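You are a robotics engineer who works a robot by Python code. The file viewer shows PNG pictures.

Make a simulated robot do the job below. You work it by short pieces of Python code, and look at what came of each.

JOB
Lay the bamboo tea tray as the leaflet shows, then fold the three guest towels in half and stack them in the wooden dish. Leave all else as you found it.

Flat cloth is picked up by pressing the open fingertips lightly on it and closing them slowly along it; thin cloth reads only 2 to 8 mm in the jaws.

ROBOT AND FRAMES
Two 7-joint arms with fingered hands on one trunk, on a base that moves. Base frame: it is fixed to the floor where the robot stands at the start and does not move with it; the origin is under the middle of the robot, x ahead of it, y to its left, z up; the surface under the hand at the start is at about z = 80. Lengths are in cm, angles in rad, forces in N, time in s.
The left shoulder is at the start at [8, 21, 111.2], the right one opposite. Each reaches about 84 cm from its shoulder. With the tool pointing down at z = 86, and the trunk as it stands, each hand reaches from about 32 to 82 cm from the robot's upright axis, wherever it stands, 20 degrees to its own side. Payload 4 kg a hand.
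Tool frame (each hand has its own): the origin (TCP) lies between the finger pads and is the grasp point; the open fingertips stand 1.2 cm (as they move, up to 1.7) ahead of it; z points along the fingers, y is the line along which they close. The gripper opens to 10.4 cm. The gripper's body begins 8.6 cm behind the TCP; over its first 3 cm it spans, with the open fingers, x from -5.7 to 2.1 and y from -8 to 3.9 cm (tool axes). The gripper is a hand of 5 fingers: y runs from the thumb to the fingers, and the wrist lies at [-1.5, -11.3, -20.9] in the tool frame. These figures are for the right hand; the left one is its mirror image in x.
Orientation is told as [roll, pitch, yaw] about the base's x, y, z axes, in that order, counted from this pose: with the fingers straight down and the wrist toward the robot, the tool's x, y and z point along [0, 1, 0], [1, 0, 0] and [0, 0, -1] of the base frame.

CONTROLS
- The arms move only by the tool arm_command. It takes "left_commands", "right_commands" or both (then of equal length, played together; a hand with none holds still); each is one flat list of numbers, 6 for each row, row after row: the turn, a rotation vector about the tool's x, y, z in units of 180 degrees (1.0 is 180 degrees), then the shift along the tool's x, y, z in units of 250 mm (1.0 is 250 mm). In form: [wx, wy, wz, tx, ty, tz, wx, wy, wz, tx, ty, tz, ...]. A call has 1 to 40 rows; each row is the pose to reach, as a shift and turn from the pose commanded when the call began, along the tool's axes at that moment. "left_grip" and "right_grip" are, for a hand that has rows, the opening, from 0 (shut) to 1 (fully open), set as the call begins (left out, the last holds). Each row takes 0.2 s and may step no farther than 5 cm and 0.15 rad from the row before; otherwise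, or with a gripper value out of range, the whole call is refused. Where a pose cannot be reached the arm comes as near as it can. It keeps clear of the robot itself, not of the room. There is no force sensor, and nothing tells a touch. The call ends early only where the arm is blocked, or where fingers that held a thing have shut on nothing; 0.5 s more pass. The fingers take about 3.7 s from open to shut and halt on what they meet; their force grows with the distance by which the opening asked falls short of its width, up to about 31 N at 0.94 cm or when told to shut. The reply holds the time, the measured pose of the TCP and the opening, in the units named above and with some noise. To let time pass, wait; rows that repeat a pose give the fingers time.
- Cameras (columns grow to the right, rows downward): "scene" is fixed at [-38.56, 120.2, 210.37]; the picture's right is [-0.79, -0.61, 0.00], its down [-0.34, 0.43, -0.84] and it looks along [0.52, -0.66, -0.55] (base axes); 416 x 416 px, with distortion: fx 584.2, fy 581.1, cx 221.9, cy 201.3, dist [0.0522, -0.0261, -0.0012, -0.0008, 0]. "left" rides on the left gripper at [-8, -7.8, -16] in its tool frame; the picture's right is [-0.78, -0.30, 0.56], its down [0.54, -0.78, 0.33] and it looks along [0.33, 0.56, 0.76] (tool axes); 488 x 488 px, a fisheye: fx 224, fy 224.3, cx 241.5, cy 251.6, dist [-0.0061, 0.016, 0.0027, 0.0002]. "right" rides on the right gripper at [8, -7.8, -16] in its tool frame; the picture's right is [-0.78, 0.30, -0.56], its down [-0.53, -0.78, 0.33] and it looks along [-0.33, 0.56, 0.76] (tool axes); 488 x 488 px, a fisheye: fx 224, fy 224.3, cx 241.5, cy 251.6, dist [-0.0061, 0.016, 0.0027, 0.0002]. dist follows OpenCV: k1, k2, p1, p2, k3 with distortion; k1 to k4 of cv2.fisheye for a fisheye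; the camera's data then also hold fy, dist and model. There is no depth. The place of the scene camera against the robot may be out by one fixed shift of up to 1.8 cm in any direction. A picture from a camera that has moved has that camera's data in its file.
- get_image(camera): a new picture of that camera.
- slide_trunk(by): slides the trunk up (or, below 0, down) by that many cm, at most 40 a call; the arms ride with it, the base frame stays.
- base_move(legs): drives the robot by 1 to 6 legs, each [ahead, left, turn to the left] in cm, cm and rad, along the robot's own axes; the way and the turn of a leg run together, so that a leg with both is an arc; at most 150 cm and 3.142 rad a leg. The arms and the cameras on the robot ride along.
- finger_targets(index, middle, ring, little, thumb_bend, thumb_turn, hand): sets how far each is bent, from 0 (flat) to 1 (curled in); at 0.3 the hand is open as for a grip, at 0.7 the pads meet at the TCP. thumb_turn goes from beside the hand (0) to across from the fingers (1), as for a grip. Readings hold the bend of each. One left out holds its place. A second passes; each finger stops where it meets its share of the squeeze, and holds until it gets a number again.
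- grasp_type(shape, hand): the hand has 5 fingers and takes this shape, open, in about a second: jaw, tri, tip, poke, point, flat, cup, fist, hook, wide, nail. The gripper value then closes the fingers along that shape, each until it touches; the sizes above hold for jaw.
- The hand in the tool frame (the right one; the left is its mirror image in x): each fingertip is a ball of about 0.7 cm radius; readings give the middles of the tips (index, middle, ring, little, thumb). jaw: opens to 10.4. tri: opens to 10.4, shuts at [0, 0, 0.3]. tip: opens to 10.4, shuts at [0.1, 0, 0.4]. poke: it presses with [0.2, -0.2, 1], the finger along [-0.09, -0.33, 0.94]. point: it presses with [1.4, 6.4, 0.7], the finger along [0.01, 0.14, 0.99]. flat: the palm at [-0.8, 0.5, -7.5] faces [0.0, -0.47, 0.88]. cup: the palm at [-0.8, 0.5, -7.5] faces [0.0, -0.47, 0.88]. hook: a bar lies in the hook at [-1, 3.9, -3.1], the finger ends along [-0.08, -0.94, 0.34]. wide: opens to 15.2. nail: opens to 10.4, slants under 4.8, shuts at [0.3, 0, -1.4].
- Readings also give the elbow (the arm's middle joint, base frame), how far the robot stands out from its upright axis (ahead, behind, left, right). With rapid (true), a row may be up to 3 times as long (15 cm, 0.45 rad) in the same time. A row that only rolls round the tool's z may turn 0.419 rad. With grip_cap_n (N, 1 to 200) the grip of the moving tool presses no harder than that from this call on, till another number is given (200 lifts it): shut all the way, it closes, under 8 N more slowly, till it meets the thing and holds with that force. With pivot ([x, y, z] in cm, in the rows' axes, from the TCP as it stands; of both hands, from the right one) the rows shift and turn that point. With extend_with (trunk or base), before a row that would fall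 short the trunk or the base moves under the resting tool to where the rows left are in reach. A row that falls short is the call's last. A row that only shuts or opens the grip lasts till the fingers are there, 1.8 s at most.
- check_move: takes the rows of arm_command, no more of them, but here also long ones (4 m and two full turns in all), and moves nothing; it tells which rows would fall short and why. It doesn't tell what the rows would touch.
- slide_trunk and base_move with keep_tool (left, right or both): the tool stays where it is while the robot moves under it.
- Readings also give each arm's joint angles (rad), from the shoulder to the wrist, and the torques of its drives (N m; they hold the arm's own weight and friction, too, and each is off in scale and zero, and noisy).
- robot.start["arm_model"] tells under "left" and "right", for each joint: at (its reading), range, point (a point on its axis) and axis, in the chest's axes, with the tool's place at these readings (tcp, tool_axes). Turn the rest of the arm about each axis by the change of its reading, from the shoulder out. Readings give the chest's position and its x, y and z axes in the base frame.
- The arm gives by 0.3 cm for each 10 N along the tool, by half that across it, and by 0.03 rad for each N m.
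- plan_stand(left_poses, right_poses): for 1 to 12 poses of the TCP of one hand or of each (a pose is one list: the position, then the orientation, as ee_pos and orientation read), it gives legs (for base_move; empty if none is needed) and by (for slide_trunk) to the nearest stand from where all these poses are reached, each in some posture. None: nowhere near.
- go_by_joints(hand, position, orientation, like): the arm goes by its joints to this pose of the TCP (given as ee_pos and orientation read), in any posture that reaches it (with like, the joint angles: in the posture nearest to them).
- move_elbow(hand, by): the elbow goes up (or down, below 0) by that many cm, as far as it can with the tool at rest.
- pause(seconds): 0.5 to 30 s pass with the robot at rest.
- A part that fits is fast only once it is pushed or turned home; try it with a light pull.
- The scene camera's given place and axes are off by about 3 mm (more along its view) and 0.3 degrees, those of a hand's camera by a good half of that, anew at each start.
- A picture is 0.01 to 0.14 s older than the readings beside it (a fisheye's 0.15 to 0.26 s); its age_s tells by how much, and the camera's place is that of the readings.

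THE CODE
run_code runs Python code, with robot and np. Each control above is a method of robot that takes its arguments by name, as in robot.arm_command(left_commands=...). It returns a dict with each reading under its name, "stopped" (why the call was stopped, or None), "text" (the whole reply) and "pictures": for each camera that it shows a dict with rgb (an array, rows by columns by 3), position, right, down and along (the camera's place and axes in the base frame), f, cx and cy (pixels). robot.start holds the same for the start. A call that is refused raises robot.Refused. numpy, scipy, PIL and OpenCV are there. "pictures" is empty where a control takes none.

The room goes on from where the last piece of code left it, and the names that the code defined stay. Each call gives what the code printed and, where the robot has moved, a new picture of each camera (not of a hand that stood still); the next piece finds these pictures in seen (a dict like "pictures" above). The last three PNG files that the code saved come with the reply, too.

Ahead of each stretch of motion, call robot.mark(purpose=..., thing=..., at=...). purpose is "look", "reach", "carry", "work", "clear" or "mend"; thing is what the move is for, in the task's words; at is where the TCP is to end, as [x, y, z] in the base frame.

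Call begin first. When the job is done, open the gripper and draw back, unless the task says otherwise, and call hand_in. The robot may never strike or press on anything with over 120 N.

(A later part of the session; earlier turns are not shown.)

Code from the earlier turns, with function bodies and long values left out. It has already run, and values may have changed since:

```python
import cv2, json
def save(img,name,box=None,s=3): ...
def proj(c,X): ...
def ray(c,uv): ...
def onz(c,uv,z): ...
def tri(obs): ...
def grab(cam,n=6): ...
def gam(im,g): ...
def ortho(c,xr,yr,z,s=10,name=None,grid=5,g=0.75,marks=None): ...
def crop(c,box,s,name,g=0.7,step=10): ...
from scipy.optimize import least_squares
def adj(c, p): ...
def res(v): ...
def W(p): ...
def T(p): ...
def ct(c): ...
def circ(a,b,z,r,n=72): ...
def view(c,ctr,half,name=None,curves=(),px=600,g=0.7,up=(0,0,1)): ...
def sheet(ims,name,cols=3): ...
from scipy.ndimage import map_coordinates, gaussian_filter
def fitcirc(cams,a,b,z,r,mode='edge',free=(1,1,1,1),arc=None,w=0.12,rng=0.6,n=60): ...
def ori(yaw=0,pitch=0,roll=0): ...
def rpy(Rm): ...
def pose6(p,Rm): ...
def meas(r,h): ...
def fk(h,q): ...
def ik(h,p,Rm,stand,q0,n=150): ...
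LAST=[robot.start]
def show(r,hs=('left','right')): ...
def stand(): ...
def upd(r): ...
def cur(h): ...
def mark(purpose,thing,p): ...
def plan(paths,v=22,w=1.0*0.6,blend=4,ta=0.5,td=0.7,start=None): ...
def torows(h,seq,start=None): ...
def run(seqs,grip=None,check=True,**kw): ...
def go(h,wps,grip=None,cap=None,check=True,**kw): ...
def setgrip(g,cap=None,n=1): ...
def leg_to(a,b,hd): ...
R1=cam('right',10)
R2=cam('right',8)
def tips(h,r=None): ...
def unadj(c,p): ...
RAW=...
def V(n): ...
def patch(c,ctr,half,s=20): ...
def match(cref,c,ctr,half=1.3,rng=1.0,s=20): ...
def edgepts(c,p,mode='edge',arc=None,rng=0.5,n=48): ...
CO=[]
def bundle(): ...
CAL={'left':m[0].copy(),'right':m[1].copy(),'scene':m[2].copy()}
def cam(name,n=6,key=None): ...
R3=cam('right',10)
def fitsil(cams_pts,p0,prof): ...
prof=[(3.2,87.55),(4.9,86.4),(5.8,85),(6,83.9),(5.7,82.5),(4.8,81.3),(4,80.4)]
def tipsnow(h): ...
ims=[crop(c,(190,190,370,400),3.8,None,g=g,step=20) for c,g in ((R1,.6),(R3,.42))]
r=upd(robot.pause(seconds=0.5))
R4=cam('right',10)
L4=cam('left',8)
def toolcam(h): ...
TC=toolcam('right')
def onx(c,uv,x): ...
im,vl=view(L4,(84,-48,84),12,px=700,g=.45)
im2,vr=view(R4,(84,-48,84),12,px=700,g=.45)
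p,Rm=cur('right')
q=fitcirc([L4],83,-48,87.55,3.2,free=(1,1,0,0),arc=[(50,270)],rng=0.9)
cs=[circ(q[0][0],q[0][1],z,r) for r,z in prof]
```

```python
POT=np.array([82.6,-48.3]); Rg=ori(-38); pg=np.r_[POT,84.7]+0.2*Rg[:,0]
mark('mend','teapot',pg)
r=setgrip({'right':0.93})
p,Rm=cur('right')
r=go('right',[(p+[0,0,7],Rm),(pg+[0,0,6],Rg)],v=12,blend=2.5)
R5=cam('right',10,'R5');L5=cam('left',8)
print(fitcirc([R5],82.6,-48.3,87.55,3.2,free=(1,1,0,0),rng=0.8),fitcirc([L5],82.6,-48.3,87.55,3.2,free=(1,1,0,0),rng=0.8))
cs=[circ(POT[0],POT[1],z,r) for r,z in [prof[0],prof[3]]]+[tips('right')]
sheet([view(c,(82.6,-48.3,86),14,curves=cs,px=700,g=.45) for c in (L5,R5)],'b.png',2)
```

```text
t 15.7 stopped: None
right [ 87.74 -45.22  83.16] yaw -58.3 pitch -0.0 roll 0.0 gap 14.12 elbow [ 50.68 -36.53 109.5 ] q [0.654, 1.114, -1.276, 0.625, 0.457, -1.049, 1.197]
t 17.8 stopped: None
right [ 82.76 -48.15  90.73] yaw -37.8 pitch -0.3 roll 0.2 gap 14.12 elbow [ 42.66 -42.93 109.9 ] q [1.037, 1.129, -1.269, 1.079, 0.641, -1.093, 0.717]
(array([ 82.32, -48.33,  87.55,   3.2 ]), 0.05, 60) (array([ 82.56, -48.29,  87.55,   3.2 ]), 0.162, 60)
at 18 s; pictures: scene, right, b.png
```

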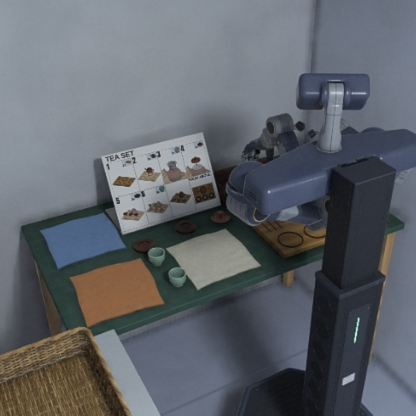

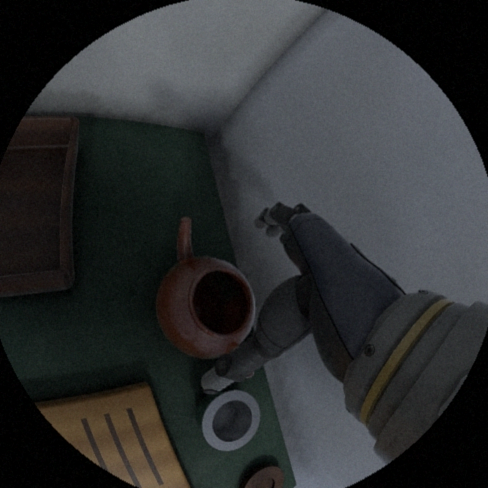

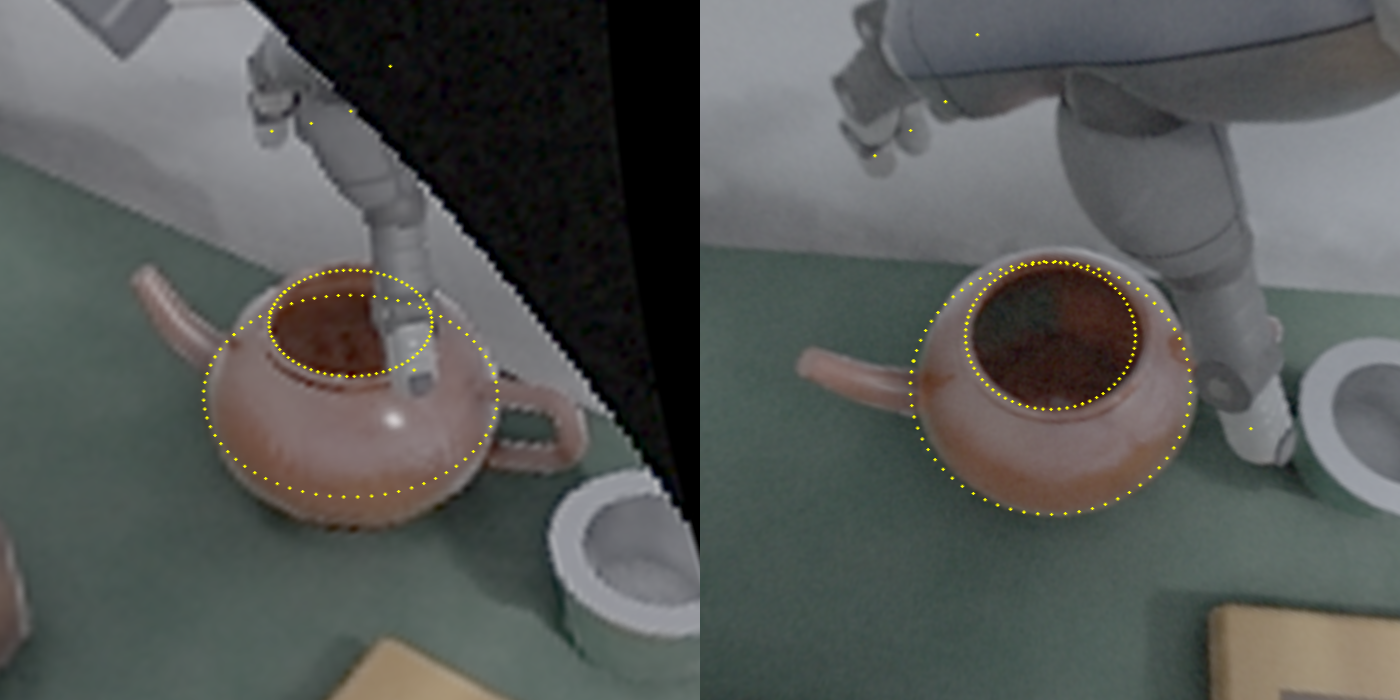

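```python
im,vl=view(L5,(82.6,-48.3,86),14,px=700); im,vr=view(R5,(82.6,-48.3,86),14,px=700)
X,e=tri([(vl,(147,272)),(vr,(105,362))]); print(X,e)
q=fitcirc([R5,L5],82.35,-48.33,87.55,3.2,arc=[None,(-90,110)]); print(q)
POT=np.array([82.35,-48.33]); POTDIR=np.degrees(np.arctan2(X[1]-POT[1],X[0]-POT[0])); print(POTDIR)
pg=np.r_[POT,84.7]+0.2*Rg[:,0]
r=go('right',[(pg+[0,0,4],Rg),(pg,Rg)],v=10)
print(pg)
r=setgrip({'right':11.6/15.2},cap=14)
print(r['right_fingertips'],r['right_bend'],r['right_joint torques'])
R6=cam('right',6);L6=cam('left',6)
cs=[circ(POT[0],POT[1],z,r) for r,z in [prof[0],prof[3]]]+[tips('right')]
sheet([view(c,(82.4,-48.3,85),12,curves=cs,px=700,g=.45) for c in (L6,R6)],'b.png',2)
```

```text
[ 91.3  -46.12  87.52] [0.13, 0.13]
(array([ 82.34, -48.25,  87.76,   3.24]), 0.058, 94)
13.844956620963591
t 19.5 stopped: None
right [ 82.5  -48.23  84.7 ] yaw -38.3 pitch 0.1 roll -0.2 gap 14.12 elbow [ 42.42 -41.61 107.7 ] q [1.018, 1.037, -1.314, 0.988, 0.56, -0.958, 0.752]
[ 82.47 -48.17  84.7 ]
t 21.2 stopped: None
right [ 82.69 -48.35  85.  ] yaw -38.3 pitch 0.7 roll -0.1 gap 11.09 elbow [ 42.42 -41.61 107.7 ] q [1.019, 1.038, -1.314, 0.991, 0.553, -0.955, 0.757]
[[0.61, 5.83, 0.24], [-1.02, 5.91, 0.4], [-2.68, 5.36, -0.09], [-4.2, 5.29, -1.68], [0.02, -6.56, -0.21]] [0.29, 0.3, 0.34, 0.36, 0.13, 0.97] [0.08, 11.25, 1.37, 2.62, 0.18, -0.47, -0.07]
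at 21 s; pictures: scene, right, b.png
```

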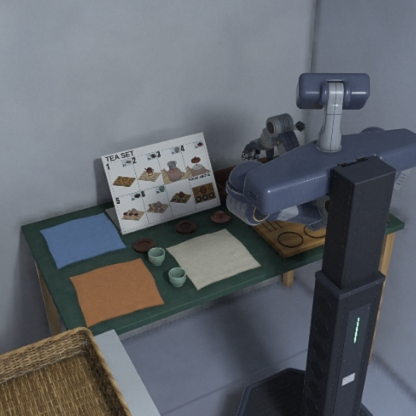

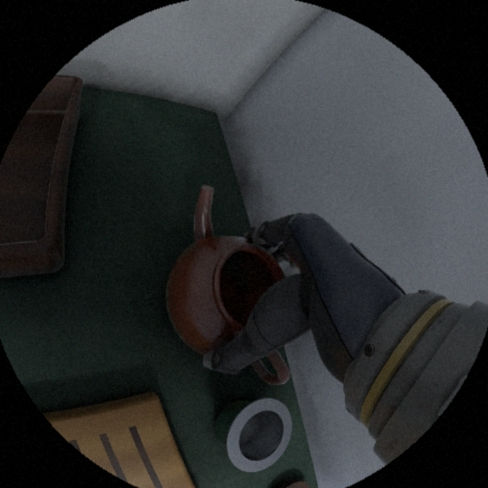

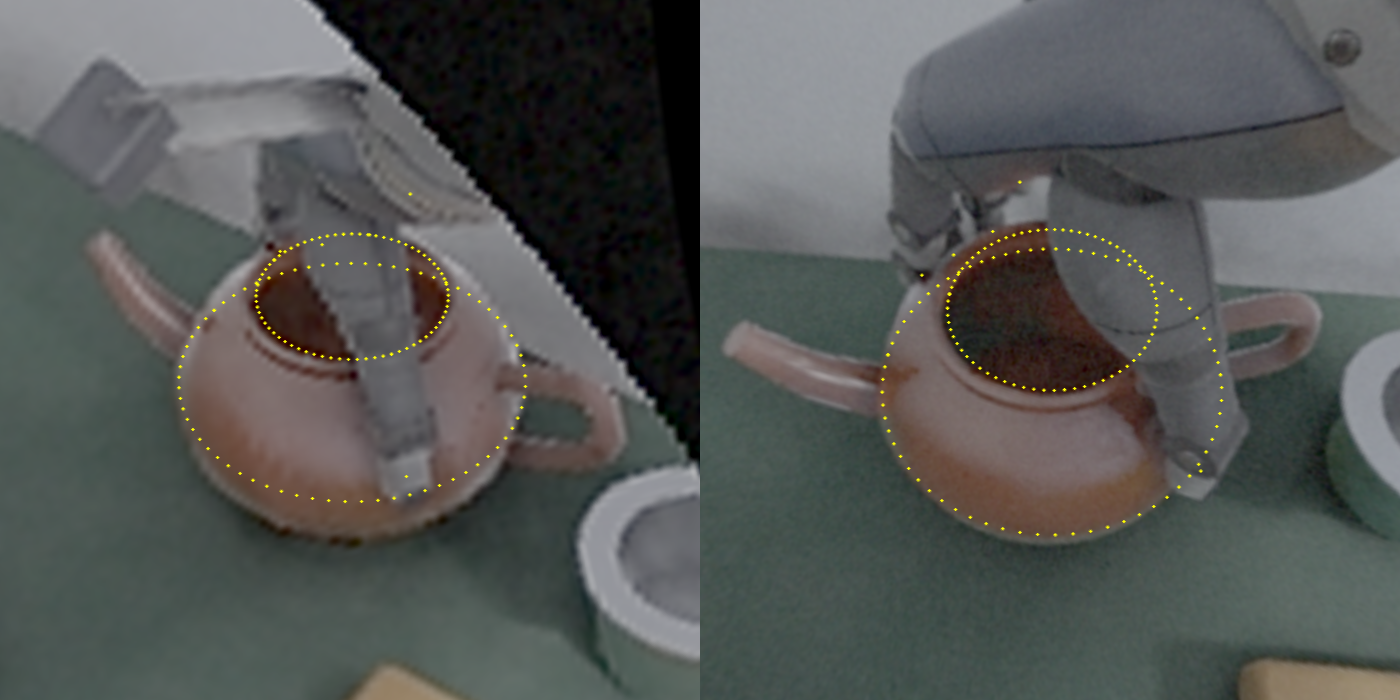

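```python
mark('carry','teapot',(68,-21.8,87))
p,Rm=cur('right')
r=go('right',[(p+[0,0,2.2],Rm)],v=3)
print(r['right_fingertips'],r['right_bend'],r['right_joint torques'])
R7=cam('right',6);L7=cam('left',6)
p,Rm=cur('right'); dz=p[2]-84.7
cs=[circ(POT[0],POT[1],z+dz,r) for r,z in [prof[0],prof[3]]]+[tips('right')]
sheet([view(c,(82.4,-48.3,86),12,curves=cs,px=700,g=.45) for c in (L7,R7)],'b.png',2)
```

```text
t 23.1 stopped: None
right [ 82.52 -48.2   86.95] yaw -38.3 pitch 0.1 roll -0.2 gap 11.58 elbow [ 42.39 -42.06 108.3 ] q [1.03, 1.063, -1.295, 1.033, 0.574, -1.014, 0.744]
[[0.64, 6.38, -0.12], [-1.06, 6.5, 0.19], [-2.66, 6.62, -0.28], [-4.34, 6.3, -2.32], [0.08, -6.54, -0.16]] [0.28, 0.27, 0.26, 0.23, 0.13, 0.97] [0.6, 14.81, 2.78, 3.36, -0.71, 0.69, -0.06]
at 23 s; pictures: scene, right, b.png
```

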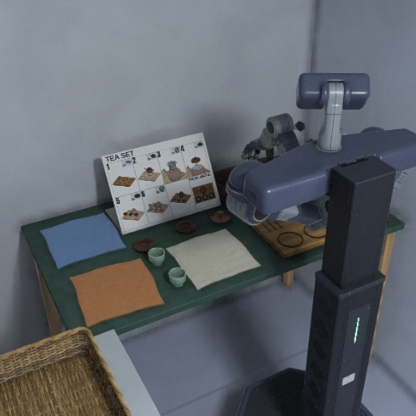

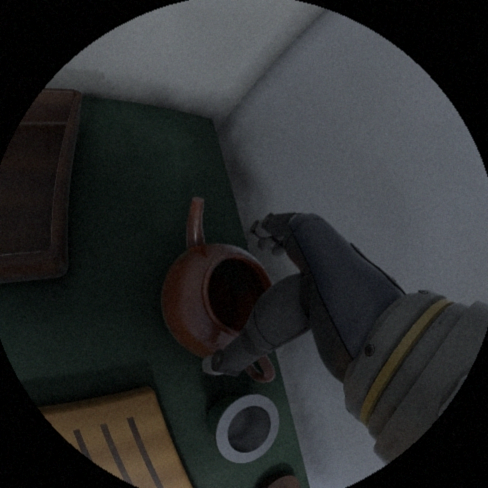

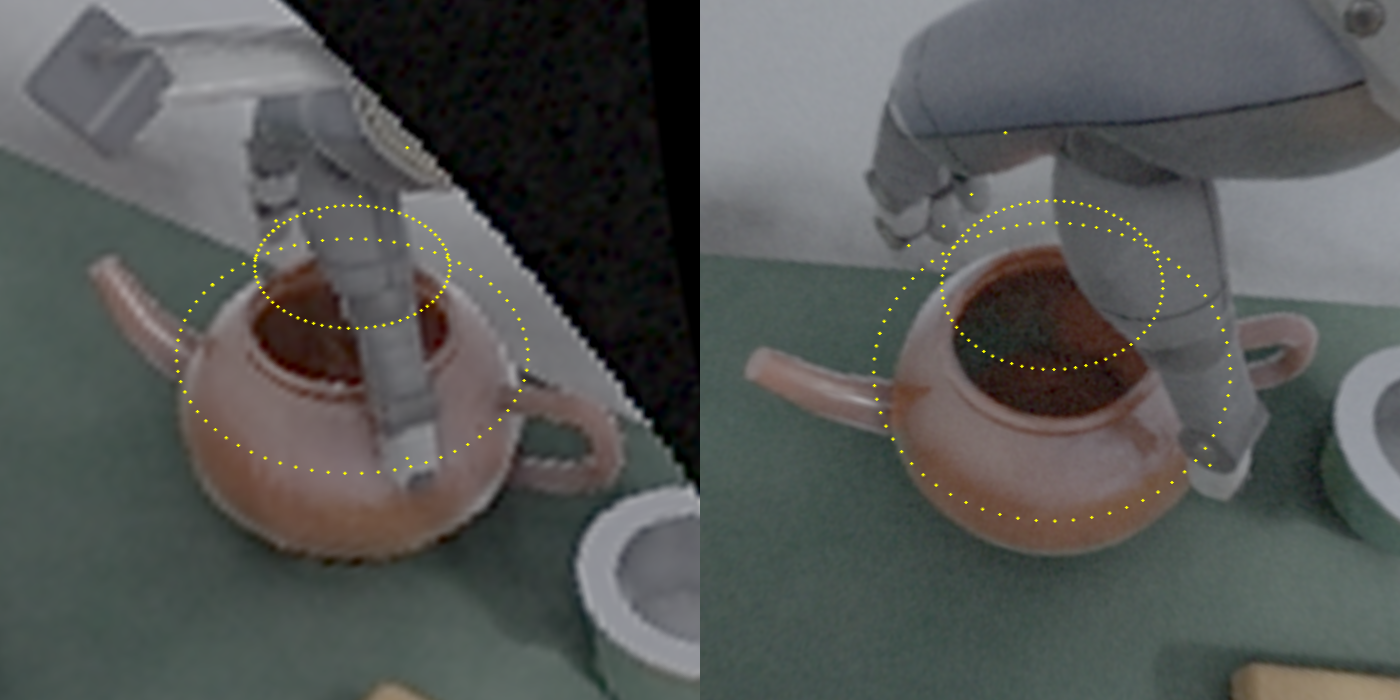

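```python
def support(c,ctr,angs,r0=4.0,r1=7.5):
    im,vc=view(c,np.r_[ctr,84],9,px=720,g=.5); I=gaussian_filter(vc['rgb'].astype(float),(2,2,0)); red=I[...,0]-I[...,1]
    pts=[]
    for an in angs:
        rr=np.linspace(r0,r1,141)*40; u=360+rr*np.cos(np.radians(an)); v=360-rr*np.sin(np.radians(an))
        pr=np.stack([map_coordinates(I[...,k],[v,u],order=1) for k in range(3)],-1)
        g=-np.gradient(pr[:,0]); k=np.argmax(g); pts.append((u[k],v[k]))
    return vc,np.array(pts)
P0=np.array([87.32,-45.5]);P1=np.array([82.35,-48.3])
sets=[(V('L1'),P0,np.r_[5:45:8,140:290:8]),(V('R2'),P0,np.r_[200:340:8]),(R5,P1,np.r_[135:170:8,200:350:8]),(L5,P1,np.r_[165:325:8]),(V('R1'),P0,np.r_[-50:55:8,125:255:8]),(V('S0'),P0,np.r_[150:290:8])]
D=[support(*s)+(s[1],) for s in sets]
def profile(x,n=40):
    a,zc,cu,cl,pu=x; t=np.linspace(-1.2,1.1,n)
    return [(a*np.cos(ti)**pu,zc+(cu if ti>0 else cl)*np.sin(ti)) for ti in t if zc+cl*np.sin(ti)>80.3]
def f(x):
    out=[]
    for k,(vc,pts,P) in enumerate(D):
        P=P+x[5+2*k:7+2*k]
        Q=proj(vc,np.vstack([circ(P[0],P[1],z,r,90) for r,z in profile(x[:5])])); hull=cv2.convexHull(Q.astype(np.float32))
        out+=[cv2.pointPolygonTest(hull,(float(u),float(v)),True)/40/0.08 for u,v in pts]
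    return np.r_[out,x[5:]/0.08,(x[4]-1)/0.3]
o=least_squares(lambda y:f(y-10),10+np.r_[6,83.9,4.2,4.5,1,np.zeros(12)],diff_step=3e-4,loss='soft_l1'); x=o.x-10; print(x,np.median(abs(o.fun)))
ims=[]
for k,(vc,pts,P) in enumerate(D):
    im=vc['rgb'].copy(); P=P+x[5+2*k:7+2*k]
    Q=proj(vc,np.vstack([circ(P[0],P[1],z,r,90) for r,z in profile(x[:5])])); hull=cv2.convexHull(Q.astype(np.float32))
    cv2.polylines(im,[hull.astype(np.int32)],True,(255,255,0),1)
    for u,v in pts: cv2.circle(im,(int(u),int(v)),3,(0,255,255),-1)
    ims.append(cv2.resize(im,(460,460),interpolation=cv2.INTER_AREA))
sheet(ims,'a.png'); print(np.array(profile(x[:5],16)))
```

```text
[ 5.96 83.69  1.99  1.78  0.11 -0.11  0.15 -0.01 -0.11 -0.04 -0.06 -0.06  0.16 -0.08 -0.    0.6  -0.17] 0.5798644487614378
[[ 5.34 82.03]
 [ 5.53 82.15]
 [ 5.67 82.31]
 [ 5.77 82.49]
 [ 5.85 82.71]
 [ 5.9  82.95]
 [ 5.94 83.2 ]
 [ 5.96 83.47]
 [ 5.96 83.75]
 [ 5.95 84.05]
 [ 5.93 84.35]
 [ 5.88 84.63]
 [ 5.82 84.88]
 [ 5.74 85.11]
 [ 5.63 85.31]
 [ 5.48 85.47]]
at 23 s; pictures: a.png
```

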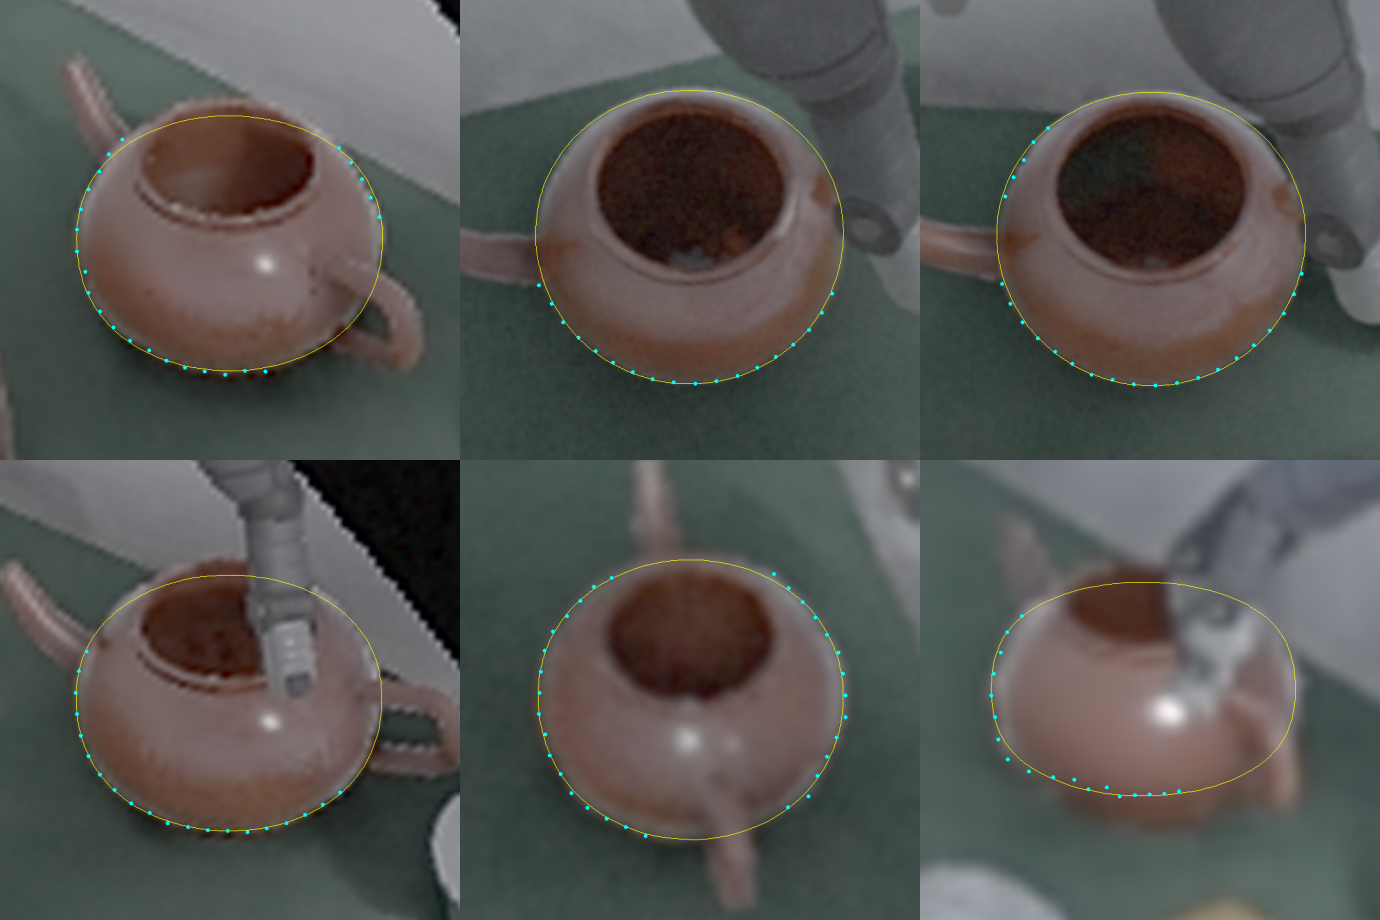

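```python
print(fitcirc([L7,R7],82.35,-48.3,87.6,3.2,arc=[(-60,130),(-20,150)]))
def planeview(c,o,u,v,ur,vr,s=50,g=.45):
    us=np.arange(ur[0],ur[1],1/s); vs=np.arange(vr[1],vr[0],-1/s); U,Vv=np.meshgrid(us,vs)
    uv=proj(c,np.asarray(o)+U.ravel()[:,None]*np.asarray(u)+Vv.ravel()[:,None]*np.asarray(v)).reshape(U.shape+(2,)).astype(np.float32)
    im=np.ascontiguousarray(np.clip(cv2.remap(gam(c['rgb'],g).astype(np.float32),uv[...,0],uv[...,1],cv2.INTER_CUBIC),0,255).astype(np.uint8))
    for a in range(int(np.ceil(ur[0])),int(ur[1])+1):
        cv2.putText(im,str(a),(int((a-ur[0])*s),12),0,0.4,(255,255,0),1)
        for b in range(int(np.ceil(vr[0])),int(vr[1])+1): cv2.circle(im,(int((a-ur[0])*s),int((vr[1]-b)*s)),1,(255,255,0),-1)
    for b in range(int(np.ceil(vr[0])),int(vr[1])+1): cv2.putText(im,str(b),(2,int((vr[1]-b)*s)),0,0.4,(255,255,0),1)
    return im
hd=np.array([np.cos(np.radians(193.8)),np.sin(np.radians(193.8)),0])
ims=[planeview(c,[82.35,-48.3,0],hd,[0,0,1],(-1,12),(79,90)) for c in (L7,R7,L5,R6)]
sheet(ims,'a.png',2)
ortho(R7,(62,95),(-60,-38),85,36,'b.png',grid=1,g=.45);
```

```text
(array([ 82.24, -47.96,  87.78,   3.21]), 0.043, 60)
at 23 s; pictures: a.png, b.png
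```

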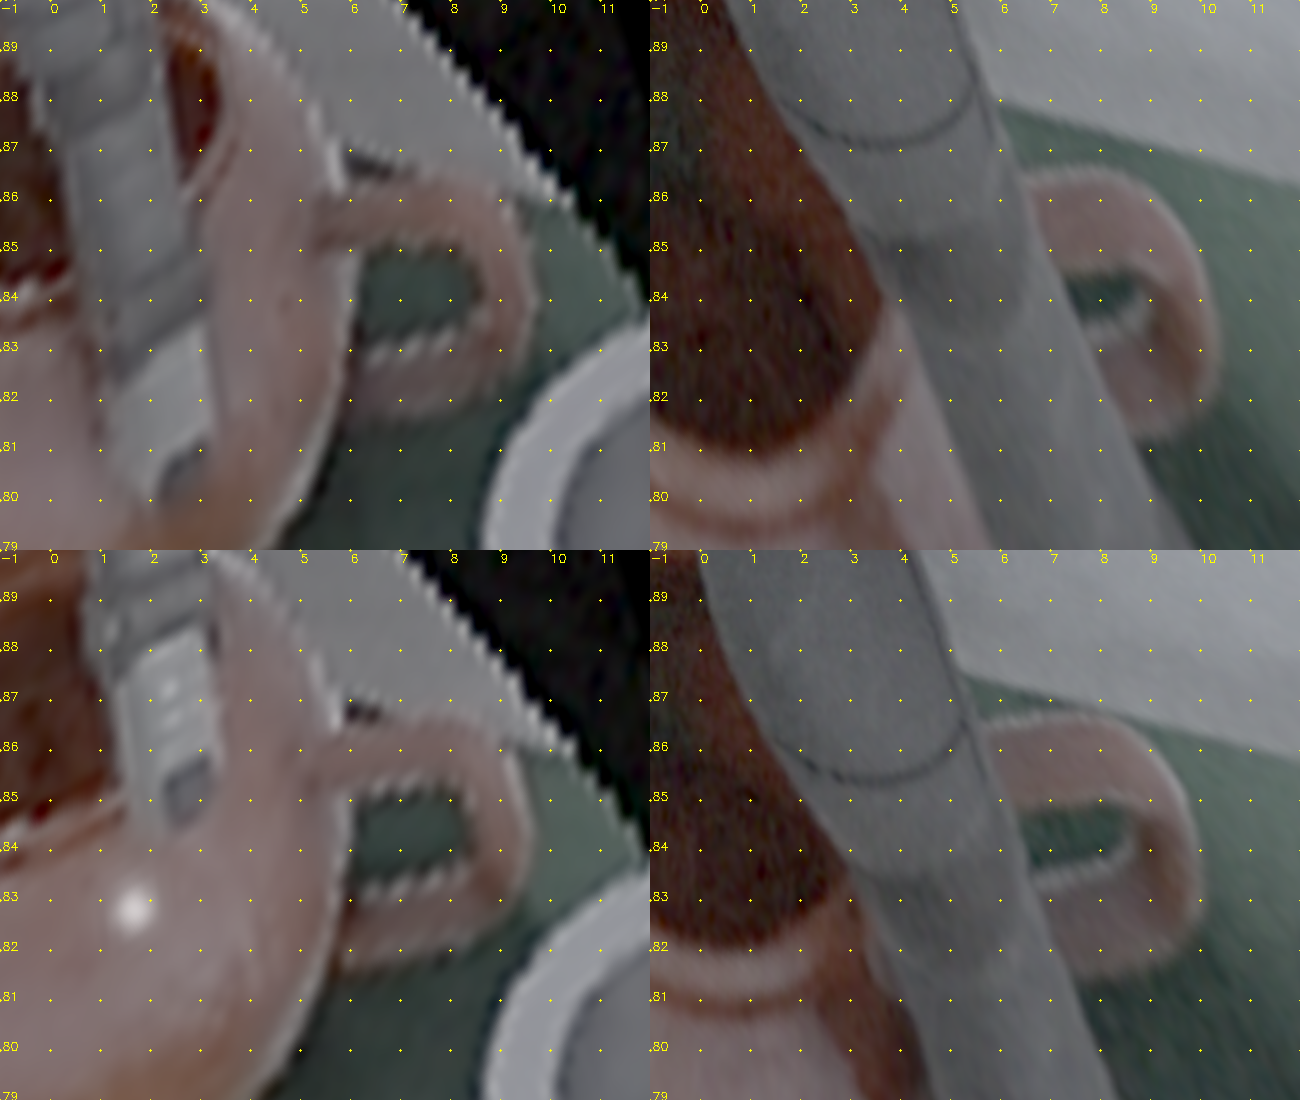

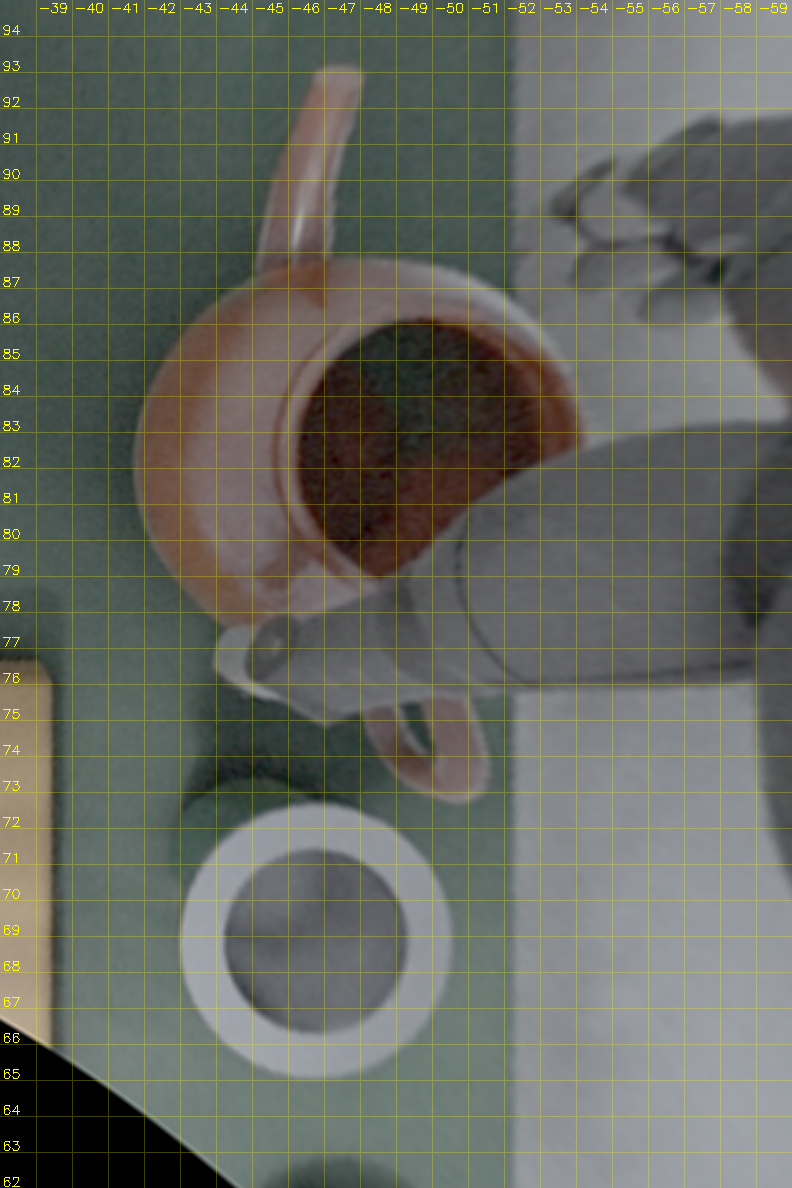

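```python
RAW['R7']=('right',unadj(R7,CAL['right']))
POT=np.array([82.25,-48.05]); YAW=13.5
def potgrip(POT,YAW,pitch=17,roll=-18,zt=84.35):
    Rg=ori(YAW,pitch,roll); u=np.array([np.cos(np.radians(YAW)),np.sin(np.radians(YAW)),0])
    thumb=np.r_[POT,zt]-10.2*u
    return thumb-Rg@np.array([0,-4.05,0.45]),Rg
pg,Rg=potgrip(POT,YAW)
q,e,el,wr=ik('right',pg,Rg,stand(),LAST[0]['right_joint angles']); print(pg,q,e,el,wr)
print(pg+np.array([[0.6,4.05,.5],[-1.1,4.05,.55],[0,-4.05,.45],[-5.8,-8,-8.6],[-5.8,3.9,-8.6],[-5.8,-8,-12.9],[8,-7.8,-16]])@Rg.T)
mark('mend','teapot',pg)
p,Rm=cur('right')
r=go('right',[(p+[0,0,4],Rm),(pg+[0,1,8],ori(0,10,-15))],v=12,blend=2.5)
r=upd(robot.grasp_type(shape='tri',hand='right')); print(r['right_fingertips'],r['right_bend'],r['right_finger_gap'])
```

```text
[ 75.94 -49.42  85.94] [ 1.49  1.21 -1.9   1.25  1.58 -0.18 -0.66] 0.0 [ 30.64 -46.96 113.49] [ 58.43 -48.44 102.11]
[[ 79.8  -48.07  86.5 ]
 [ 80.05 -49.69  86.95]
 [ 72.33 -50.43  84.35]
 [ 66.34 -54.67  93.14]
 [ 77.4  -52.01  96.62]
 [ 64.86 -53.65  97.05]
 [ 62.14 -39.83  95.85]]
t 25.7 stopped: None
right [ 75.94 -48.45  93.95] yaw 0.2 pitch 10.3 roll -15.0 gap 11.58 elbow [ 30.99 -45.67 109.8 ] q [1.485, 1.11, -1.475, 1.508, 0.827, -0.801, 0.023]
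[[0.75, 5.89, 0.28], [-0.91, 6.04, 0.49], [-2.52, -0.78, -5.01], [-3.73, -0.87, -5.67], [-0.01, -5.96, 0.08]] [0.3, 0.3, 0.92, 0.92, 0.3, 0.97] 10.39
at 27 s; pictures: scene, right
```

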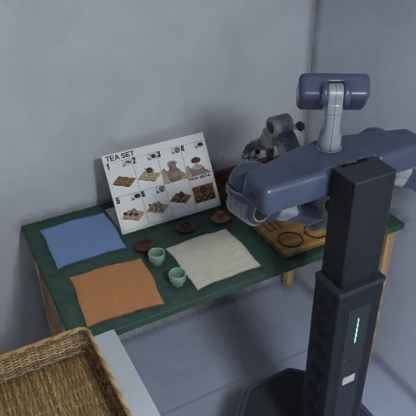

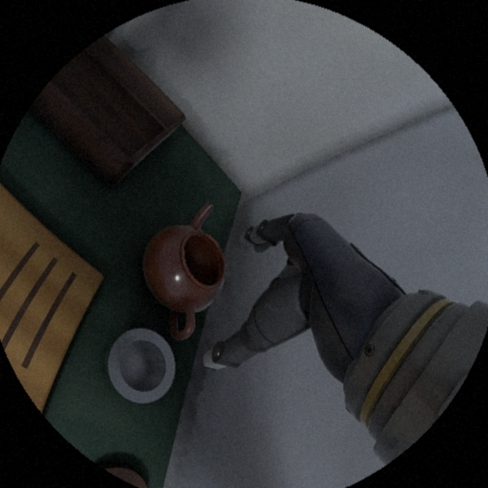

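```python
R8=cam('right',10,'R8'); L8=cam('left',8)
PO=[]
feats=[((a,b,82.25),1) for a in (62.8,73.2) for b in (-6.63,-9.2,-11.78,-31.9,-34.37,-36.96)]+[((75.25,5.86,80.4),0),((49.86,5.86,80.4),0),((49.5,31,80.4),0),((75.3,30.5,80.4),0),((90.6,-0.77,80.35),2)]
def rematch():
    global PO; PO=[]
    for ctr,g in feats:
        ref='L1' if ctr[1]<30 or ctr[0]<60 else 'R0'; o={ref:proj(V(ref),ctr)[0]}
        for n in RAW:
            if n!=ref:
                u=match(V(ref),V(n),ctr)
                if u is not None: o[n]=u
        if len(o)>1: PO.append((np.array(ctr),g,o))
    print({n:sum(n in p[2] for p in PO) for n in RAW})
rematch()
def addc(p,views,o=None):
    o={} if o is None else o
    for n,arc in views.items():
        q=fitcirc([V(n)],*p,free=(1,1,0,0),arc=[arc])[0]; print(n,q); o[n]=edgepts(V(n),q,arc=arc,rng=0.35)
    return o
addc((68.45,-47.1,84.4,3.95),{'R5':None,'R7':None,'R8':None},CO[0][1])
CO.append((np.array((82.25,-48.05,87.7,3.2)),addc((82.25,-48.05,87.7,3.2),{'R7':(-20,150),'R8':None})))
m,CS,X=bundle()
```

```text
{'L0': 11, 'R0': 15, 'S0': 6, 'L1': 16, 'R1': 13, 'R2': 3, 'R5': 2, 'R7': 1, 'R8': 3}
R5 [ 68.35 -47.39  84.4    3.95]
R7 [ 68.45 -47.1   84.4    3.95]
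R8 [ 68.38 -47.17  84.4    3.95]
R7 [ 82.23 -48.    87.7    3.2 ]
R8 [ 82.1  -48.09  87.7    3.2 ]
mount [[ 0.01  0.16  0.05 -0.33  0.04  0.21]
 [-0.02  0.04 -0.38 -0.04 -0.01  0.07]
 [ 0.19 -1.14  0.7  -0.16  0.14 -0.1 ]]
views [[-0.02 -0.02 -0.    0.02 -0.01 -0.01]
 [ 0.02  0.02  0.03 -0.01  0.02 -0.01]
 [ 0.   -0.    0.   -0.01  0.01 -0.  ]
 [ 0.02  0.04  0.01 -0.04  0.02  0.03]
 [ 0.01  0.08 -0.1  -0.03 -0.01 -0.02]
 [ 0.01  0.02  0.08  0.02 -0.01 -0.  ]
 [-0.2  -0.08 -0.07 -0.02  0.01  0.08]
 [ 0.02 -0.01  0.    0.01  0.01 -0.01]
 [-0.01 -0.02 -0.    0.02 -0.01  0.  ]]
z [80.43 82.24 80.28] rms 0.6471600714986864
[[ 68.4  -47.13  84.32   3.93]
 [ 87.32 -45.52  87.49   3.19]
 [ 82.28 -48.15  87.53   3.24]]
at 27 s; pictures: none, as the robot has not moved
```

```python
L8r=unadj(L8,CAL['left'])
CAL={'left':m[0].copy(),'right':m[1].copy(),'scene':m[2].copy()}; ZT=80.3
R8=V('R8'); L8=adj(L8r,CAL['left']); R7=V('R7')
POT=np.array([82.25,-48.13])
def handle(POT,YAW,dz=0):
    u=np.array([np.cos(np.radians(YAW)),np.sin(np.radians(YAW)),0])
    pr=np.array([(5.6,85.5),(6.5,85.7),(7.5,85.75),(8.3,85.45),(8.85,84.9),(9.05,84.1),(8.85,83.2),(8.2,82.65),(7,82.3),(6,82.1),(-9.2,87.35),(-8.3,85.8),(-7,84.3),(-6,83.6)])
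    return np.c_[np.tile(POT,(len(pr),1)),pr[:,1]+dz]-pr[:,:1]*u
cs=[handle(POT,13.3),circ(*POT,87.53,3.22),circ(68.4,-47.13,84.32,3.95)]
sheet([view(c,(80,-48.3,85),13,curves=cs,px=700,g=.5) for c in (R8,R7,L8)],'b.png',2)
```

```text
at 27 s; pictures: b.png
```

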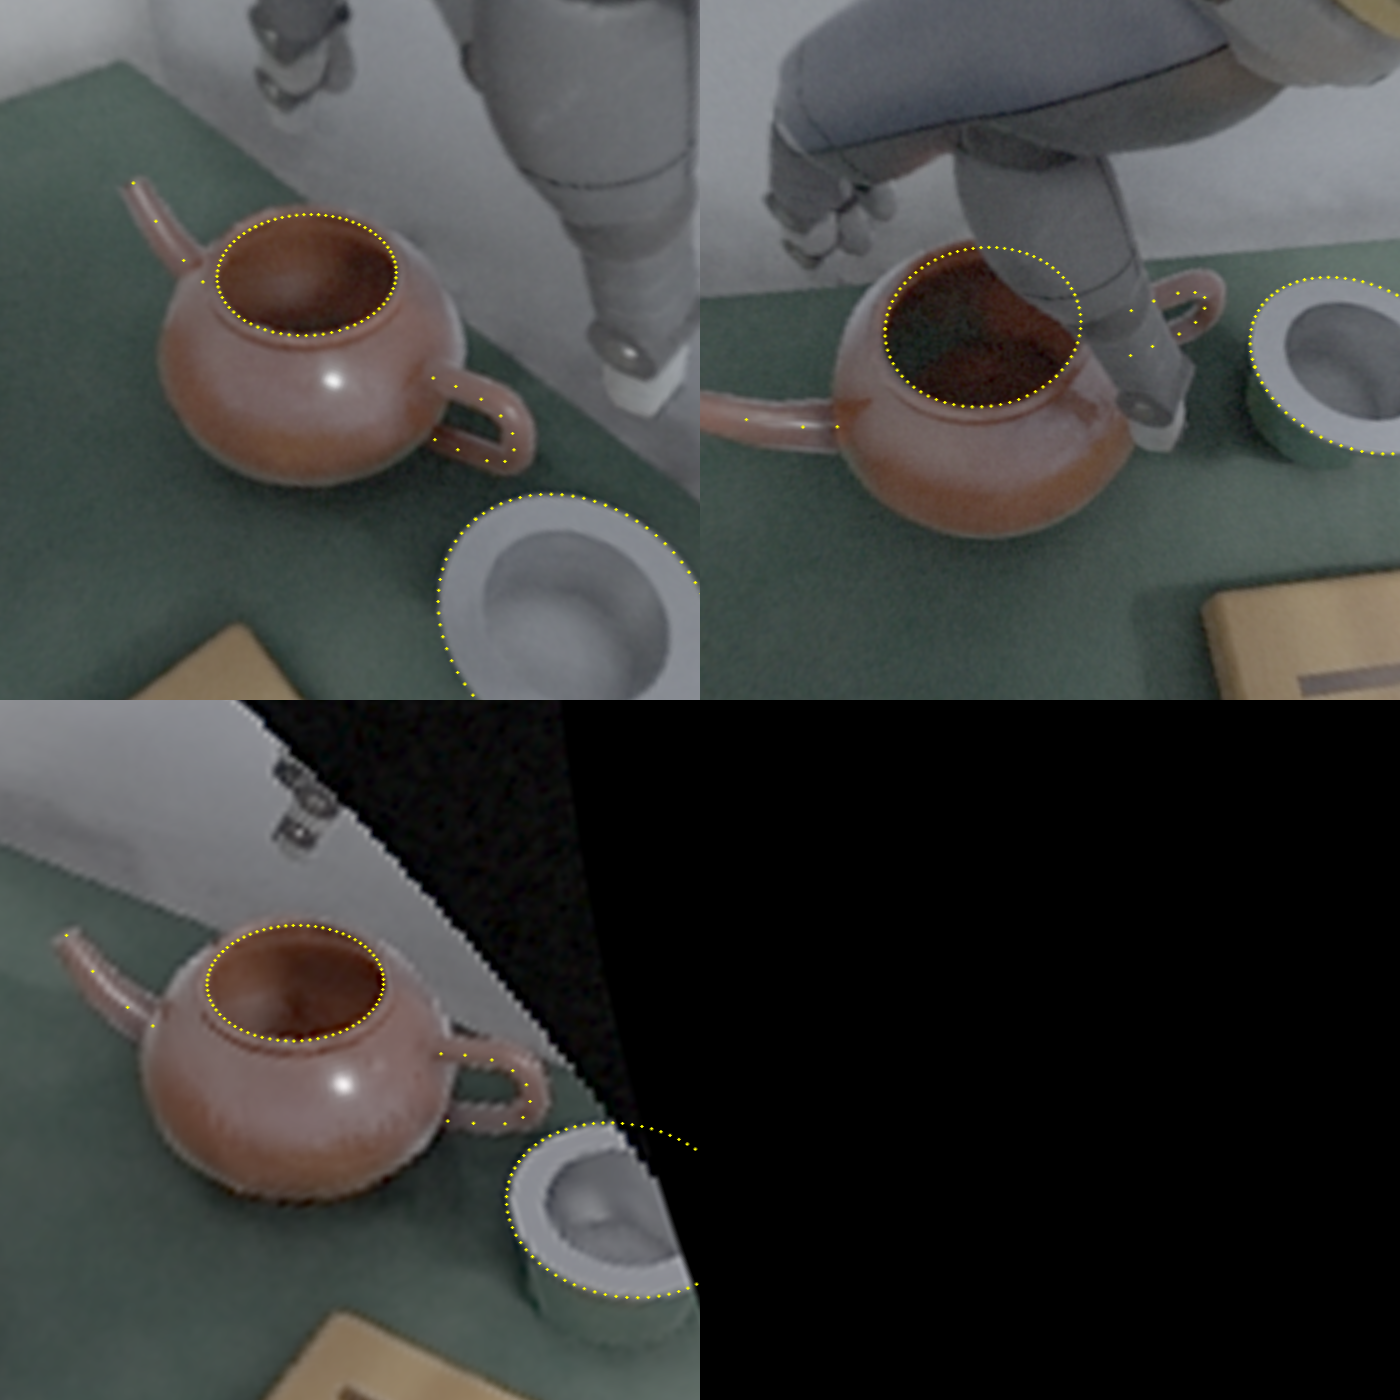

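```python
vs=[view(c,(80,-48.3,85),13,px=700)[1] for c in (R8,R7,L8)]
for z in (83.6,84.1,84.6): print(z,[onz(v,u,z)[0][:2] for v,u in zip(vs,[(523,440),(513,305),(537,398)])])
X,e=tri(list(zip(vs,[(523,440),(513,305),(537,398)]))); d=POT-X[:2]; print(X,e,np.linalg.norm(d),np.degrees(np.arctan2(d[1],d[0])))
YAW=13.7
def potgrip(POT,YAW,pitch=17,roll=-18,zt=84.3):
    Rg=ori(YAW,pitch,roll); u=np.array([np.cos(np.radians(YAW)),np.sin(np.radians(YAW)),0])
    thumb=np.r_[POT,zt]-10.5*u
    return thumb-Rg@np.array([0,-4.2,0.45]),Rg
pg,Rg=potgrip(POT,YAW); print(pg)
r=go('right',[(pg+[0,0,4.2],Rg)],grip=8.3/10.4,v=10)
print(r['right_fingertips'],r['right_finger_gap']); tp=tips('right'); print(tp)
R9=cam('right',8); L9=cam('left',6)
cs=[circ(*POT,87.53,3.22),tp[[0,1,4]],tp[[0,1,4]]-[0,0,4.2]]
sheet([view(c,(78,-49,86),10,curves=cs,px=700,g=.5) for c in (R9,L9)],'b.png',2)
t=tp[4]; print('thumb to strainer',np.linalg.norm(t[:2]-[68.4,-47.13]),'tips r',np.linalg.norm(tp[:,:2]-POT,axis=1))
```

```text
83.6 [array([ 73.67, -51.09]), array([ 72.83, -50.66]), array([ 73.47, -50.96])]
84.1 [array([ 73.49, -50.76]), array([ 73.04, -50.3 ]), array([ 73.28, -50.49])]
84.6 [array([ 73.31, -50.43]), array([ 73.26, -49.95]), array([ 73.09, -50.02])]
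[ 73.21 -50.21  84.51] [0.25, 0.16, 0.1] 9.278120998593305 12.97605840661167
[ 75.8  -49.56  85.94]
t 28.3 stopped: None
right [ 75.77 -49.56  90.11] yaw 13.6 pitch 16.6 roll -17.9 gap 8.45 elbow [ 28.38 -45.16 109.1 ] q [1.58, 1.075, -1.6, 1.381, 1.271, -0.482, -0.585]
[[0.84, 4.87, 0.49], [-0.88, 4.87, 0.39], [-2.42, -0.74, -5.53], [-3.65, -0.84, -6.1], [-0.02, -4.98, 0.25]] 8.45
[[ 80.36 -47.78  90.81]
 [ 80.56 -49.39  91.41]
 [ 73.56 -50.72  95.65]
 [ 73.44 -51.77  96.51]
 [ 71.22 -50.76  88.46]]
thumb to strainer 4.598755264466478 tips r [ 1.92  2.1   9.07  9.53 11.34]
at 28 s; pictures: scene, right, b.png
```

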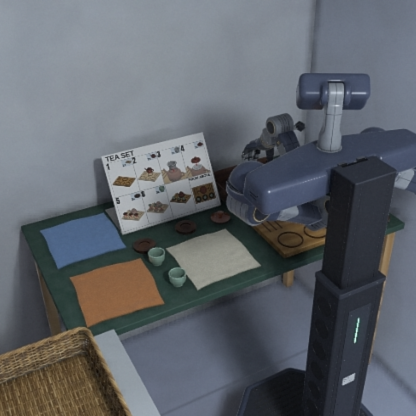

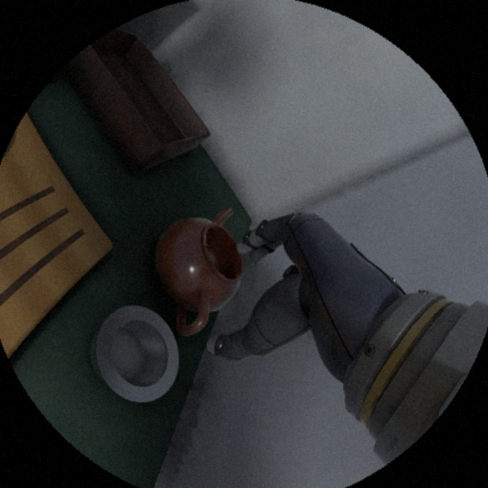

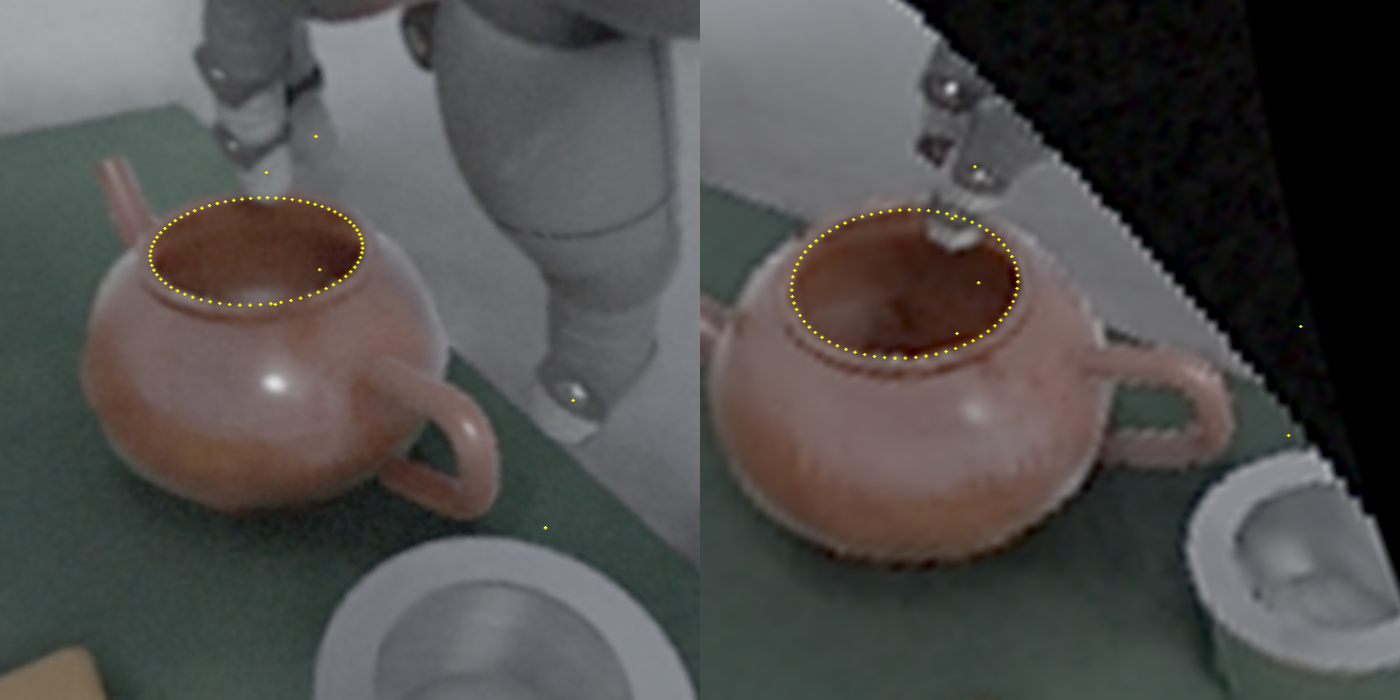

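```python
u=np.array([np.cos(np.radians(YAW)),np.sin(np.radians(YAW)),0])
pg2=pg+0.2*u+[0,0,-0.15]
r=go('right',[(pg2+[0,0,3],Rg),(pg2,Rg)],grip=8.0/10.4,v=7)
print(tips('right'))
r=setgrip({'right':5.6/10.4},cap=16)
print(r['right_fingertips'],r['right_bend']); tp=tips('right'); print(tp,np.linalg.norm(tp[:,:2]-POT,axis=1))
R9=cam('right',8); L9=cam('left',6)
cs=[circ(*POT,87.53,3.22),tp[[0,1,4]]]
sheet([view(c,(78,-49,86),10,curves=cs,px=700,g=.45) for c in (R9,L9)],'b.png',2)
```

```text
t 30.1 stopped: None
right [ 75.99 -49.52  85.78] yaw 13.7 pitch 16.9 roll -18.2 gap 8.12 elbow [ 28.94 -43.94 106.9 ] q [1.559, 0.99, -1.621, 1.285, 1.314, -0.407, -0.717]
[[ 80.35 -47.81  86.6 ]
 [ 80.67 -49.41  87.09]
 [ 73.74 -50.66  91.31]
 [ 73.58 -51.58  92.26]
 [ 71.63 -50.78  84.09]]
t 31.4 stopped: None
right [ 75.99 -49.52  85.73] yaw 13.6 pitch 16.7 roll -18.1 gap 6.14 elbow [ 28.98 -44.03 107.  ] q [1.557, 0.991, -1.621, 1.285, 1.311, -0.408, -0.712]
[[0.82, 3.82, 0.31], [-0.77, 3.67, 0.32], [-2.52, -0.73, -6.12], [-3.61, -0.81, -6.67], [-0.1, -3.87, 0.37]] [0.46, 0.47, 0.99, 1.0, 0.46, 1.0]
[[ 79.54 -47.96  86.3 ]
 [ 79.62 -49.5   86.72]
 [ 73.58 -50.61  91.84]
 [ 73.47 -51.53  92.64]
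 [ 72.53 -50.57  84.31]] [ 2.71  2.96  9.01  9.41 10.02]
at 31 s; pictures: scene, right, b.png
```

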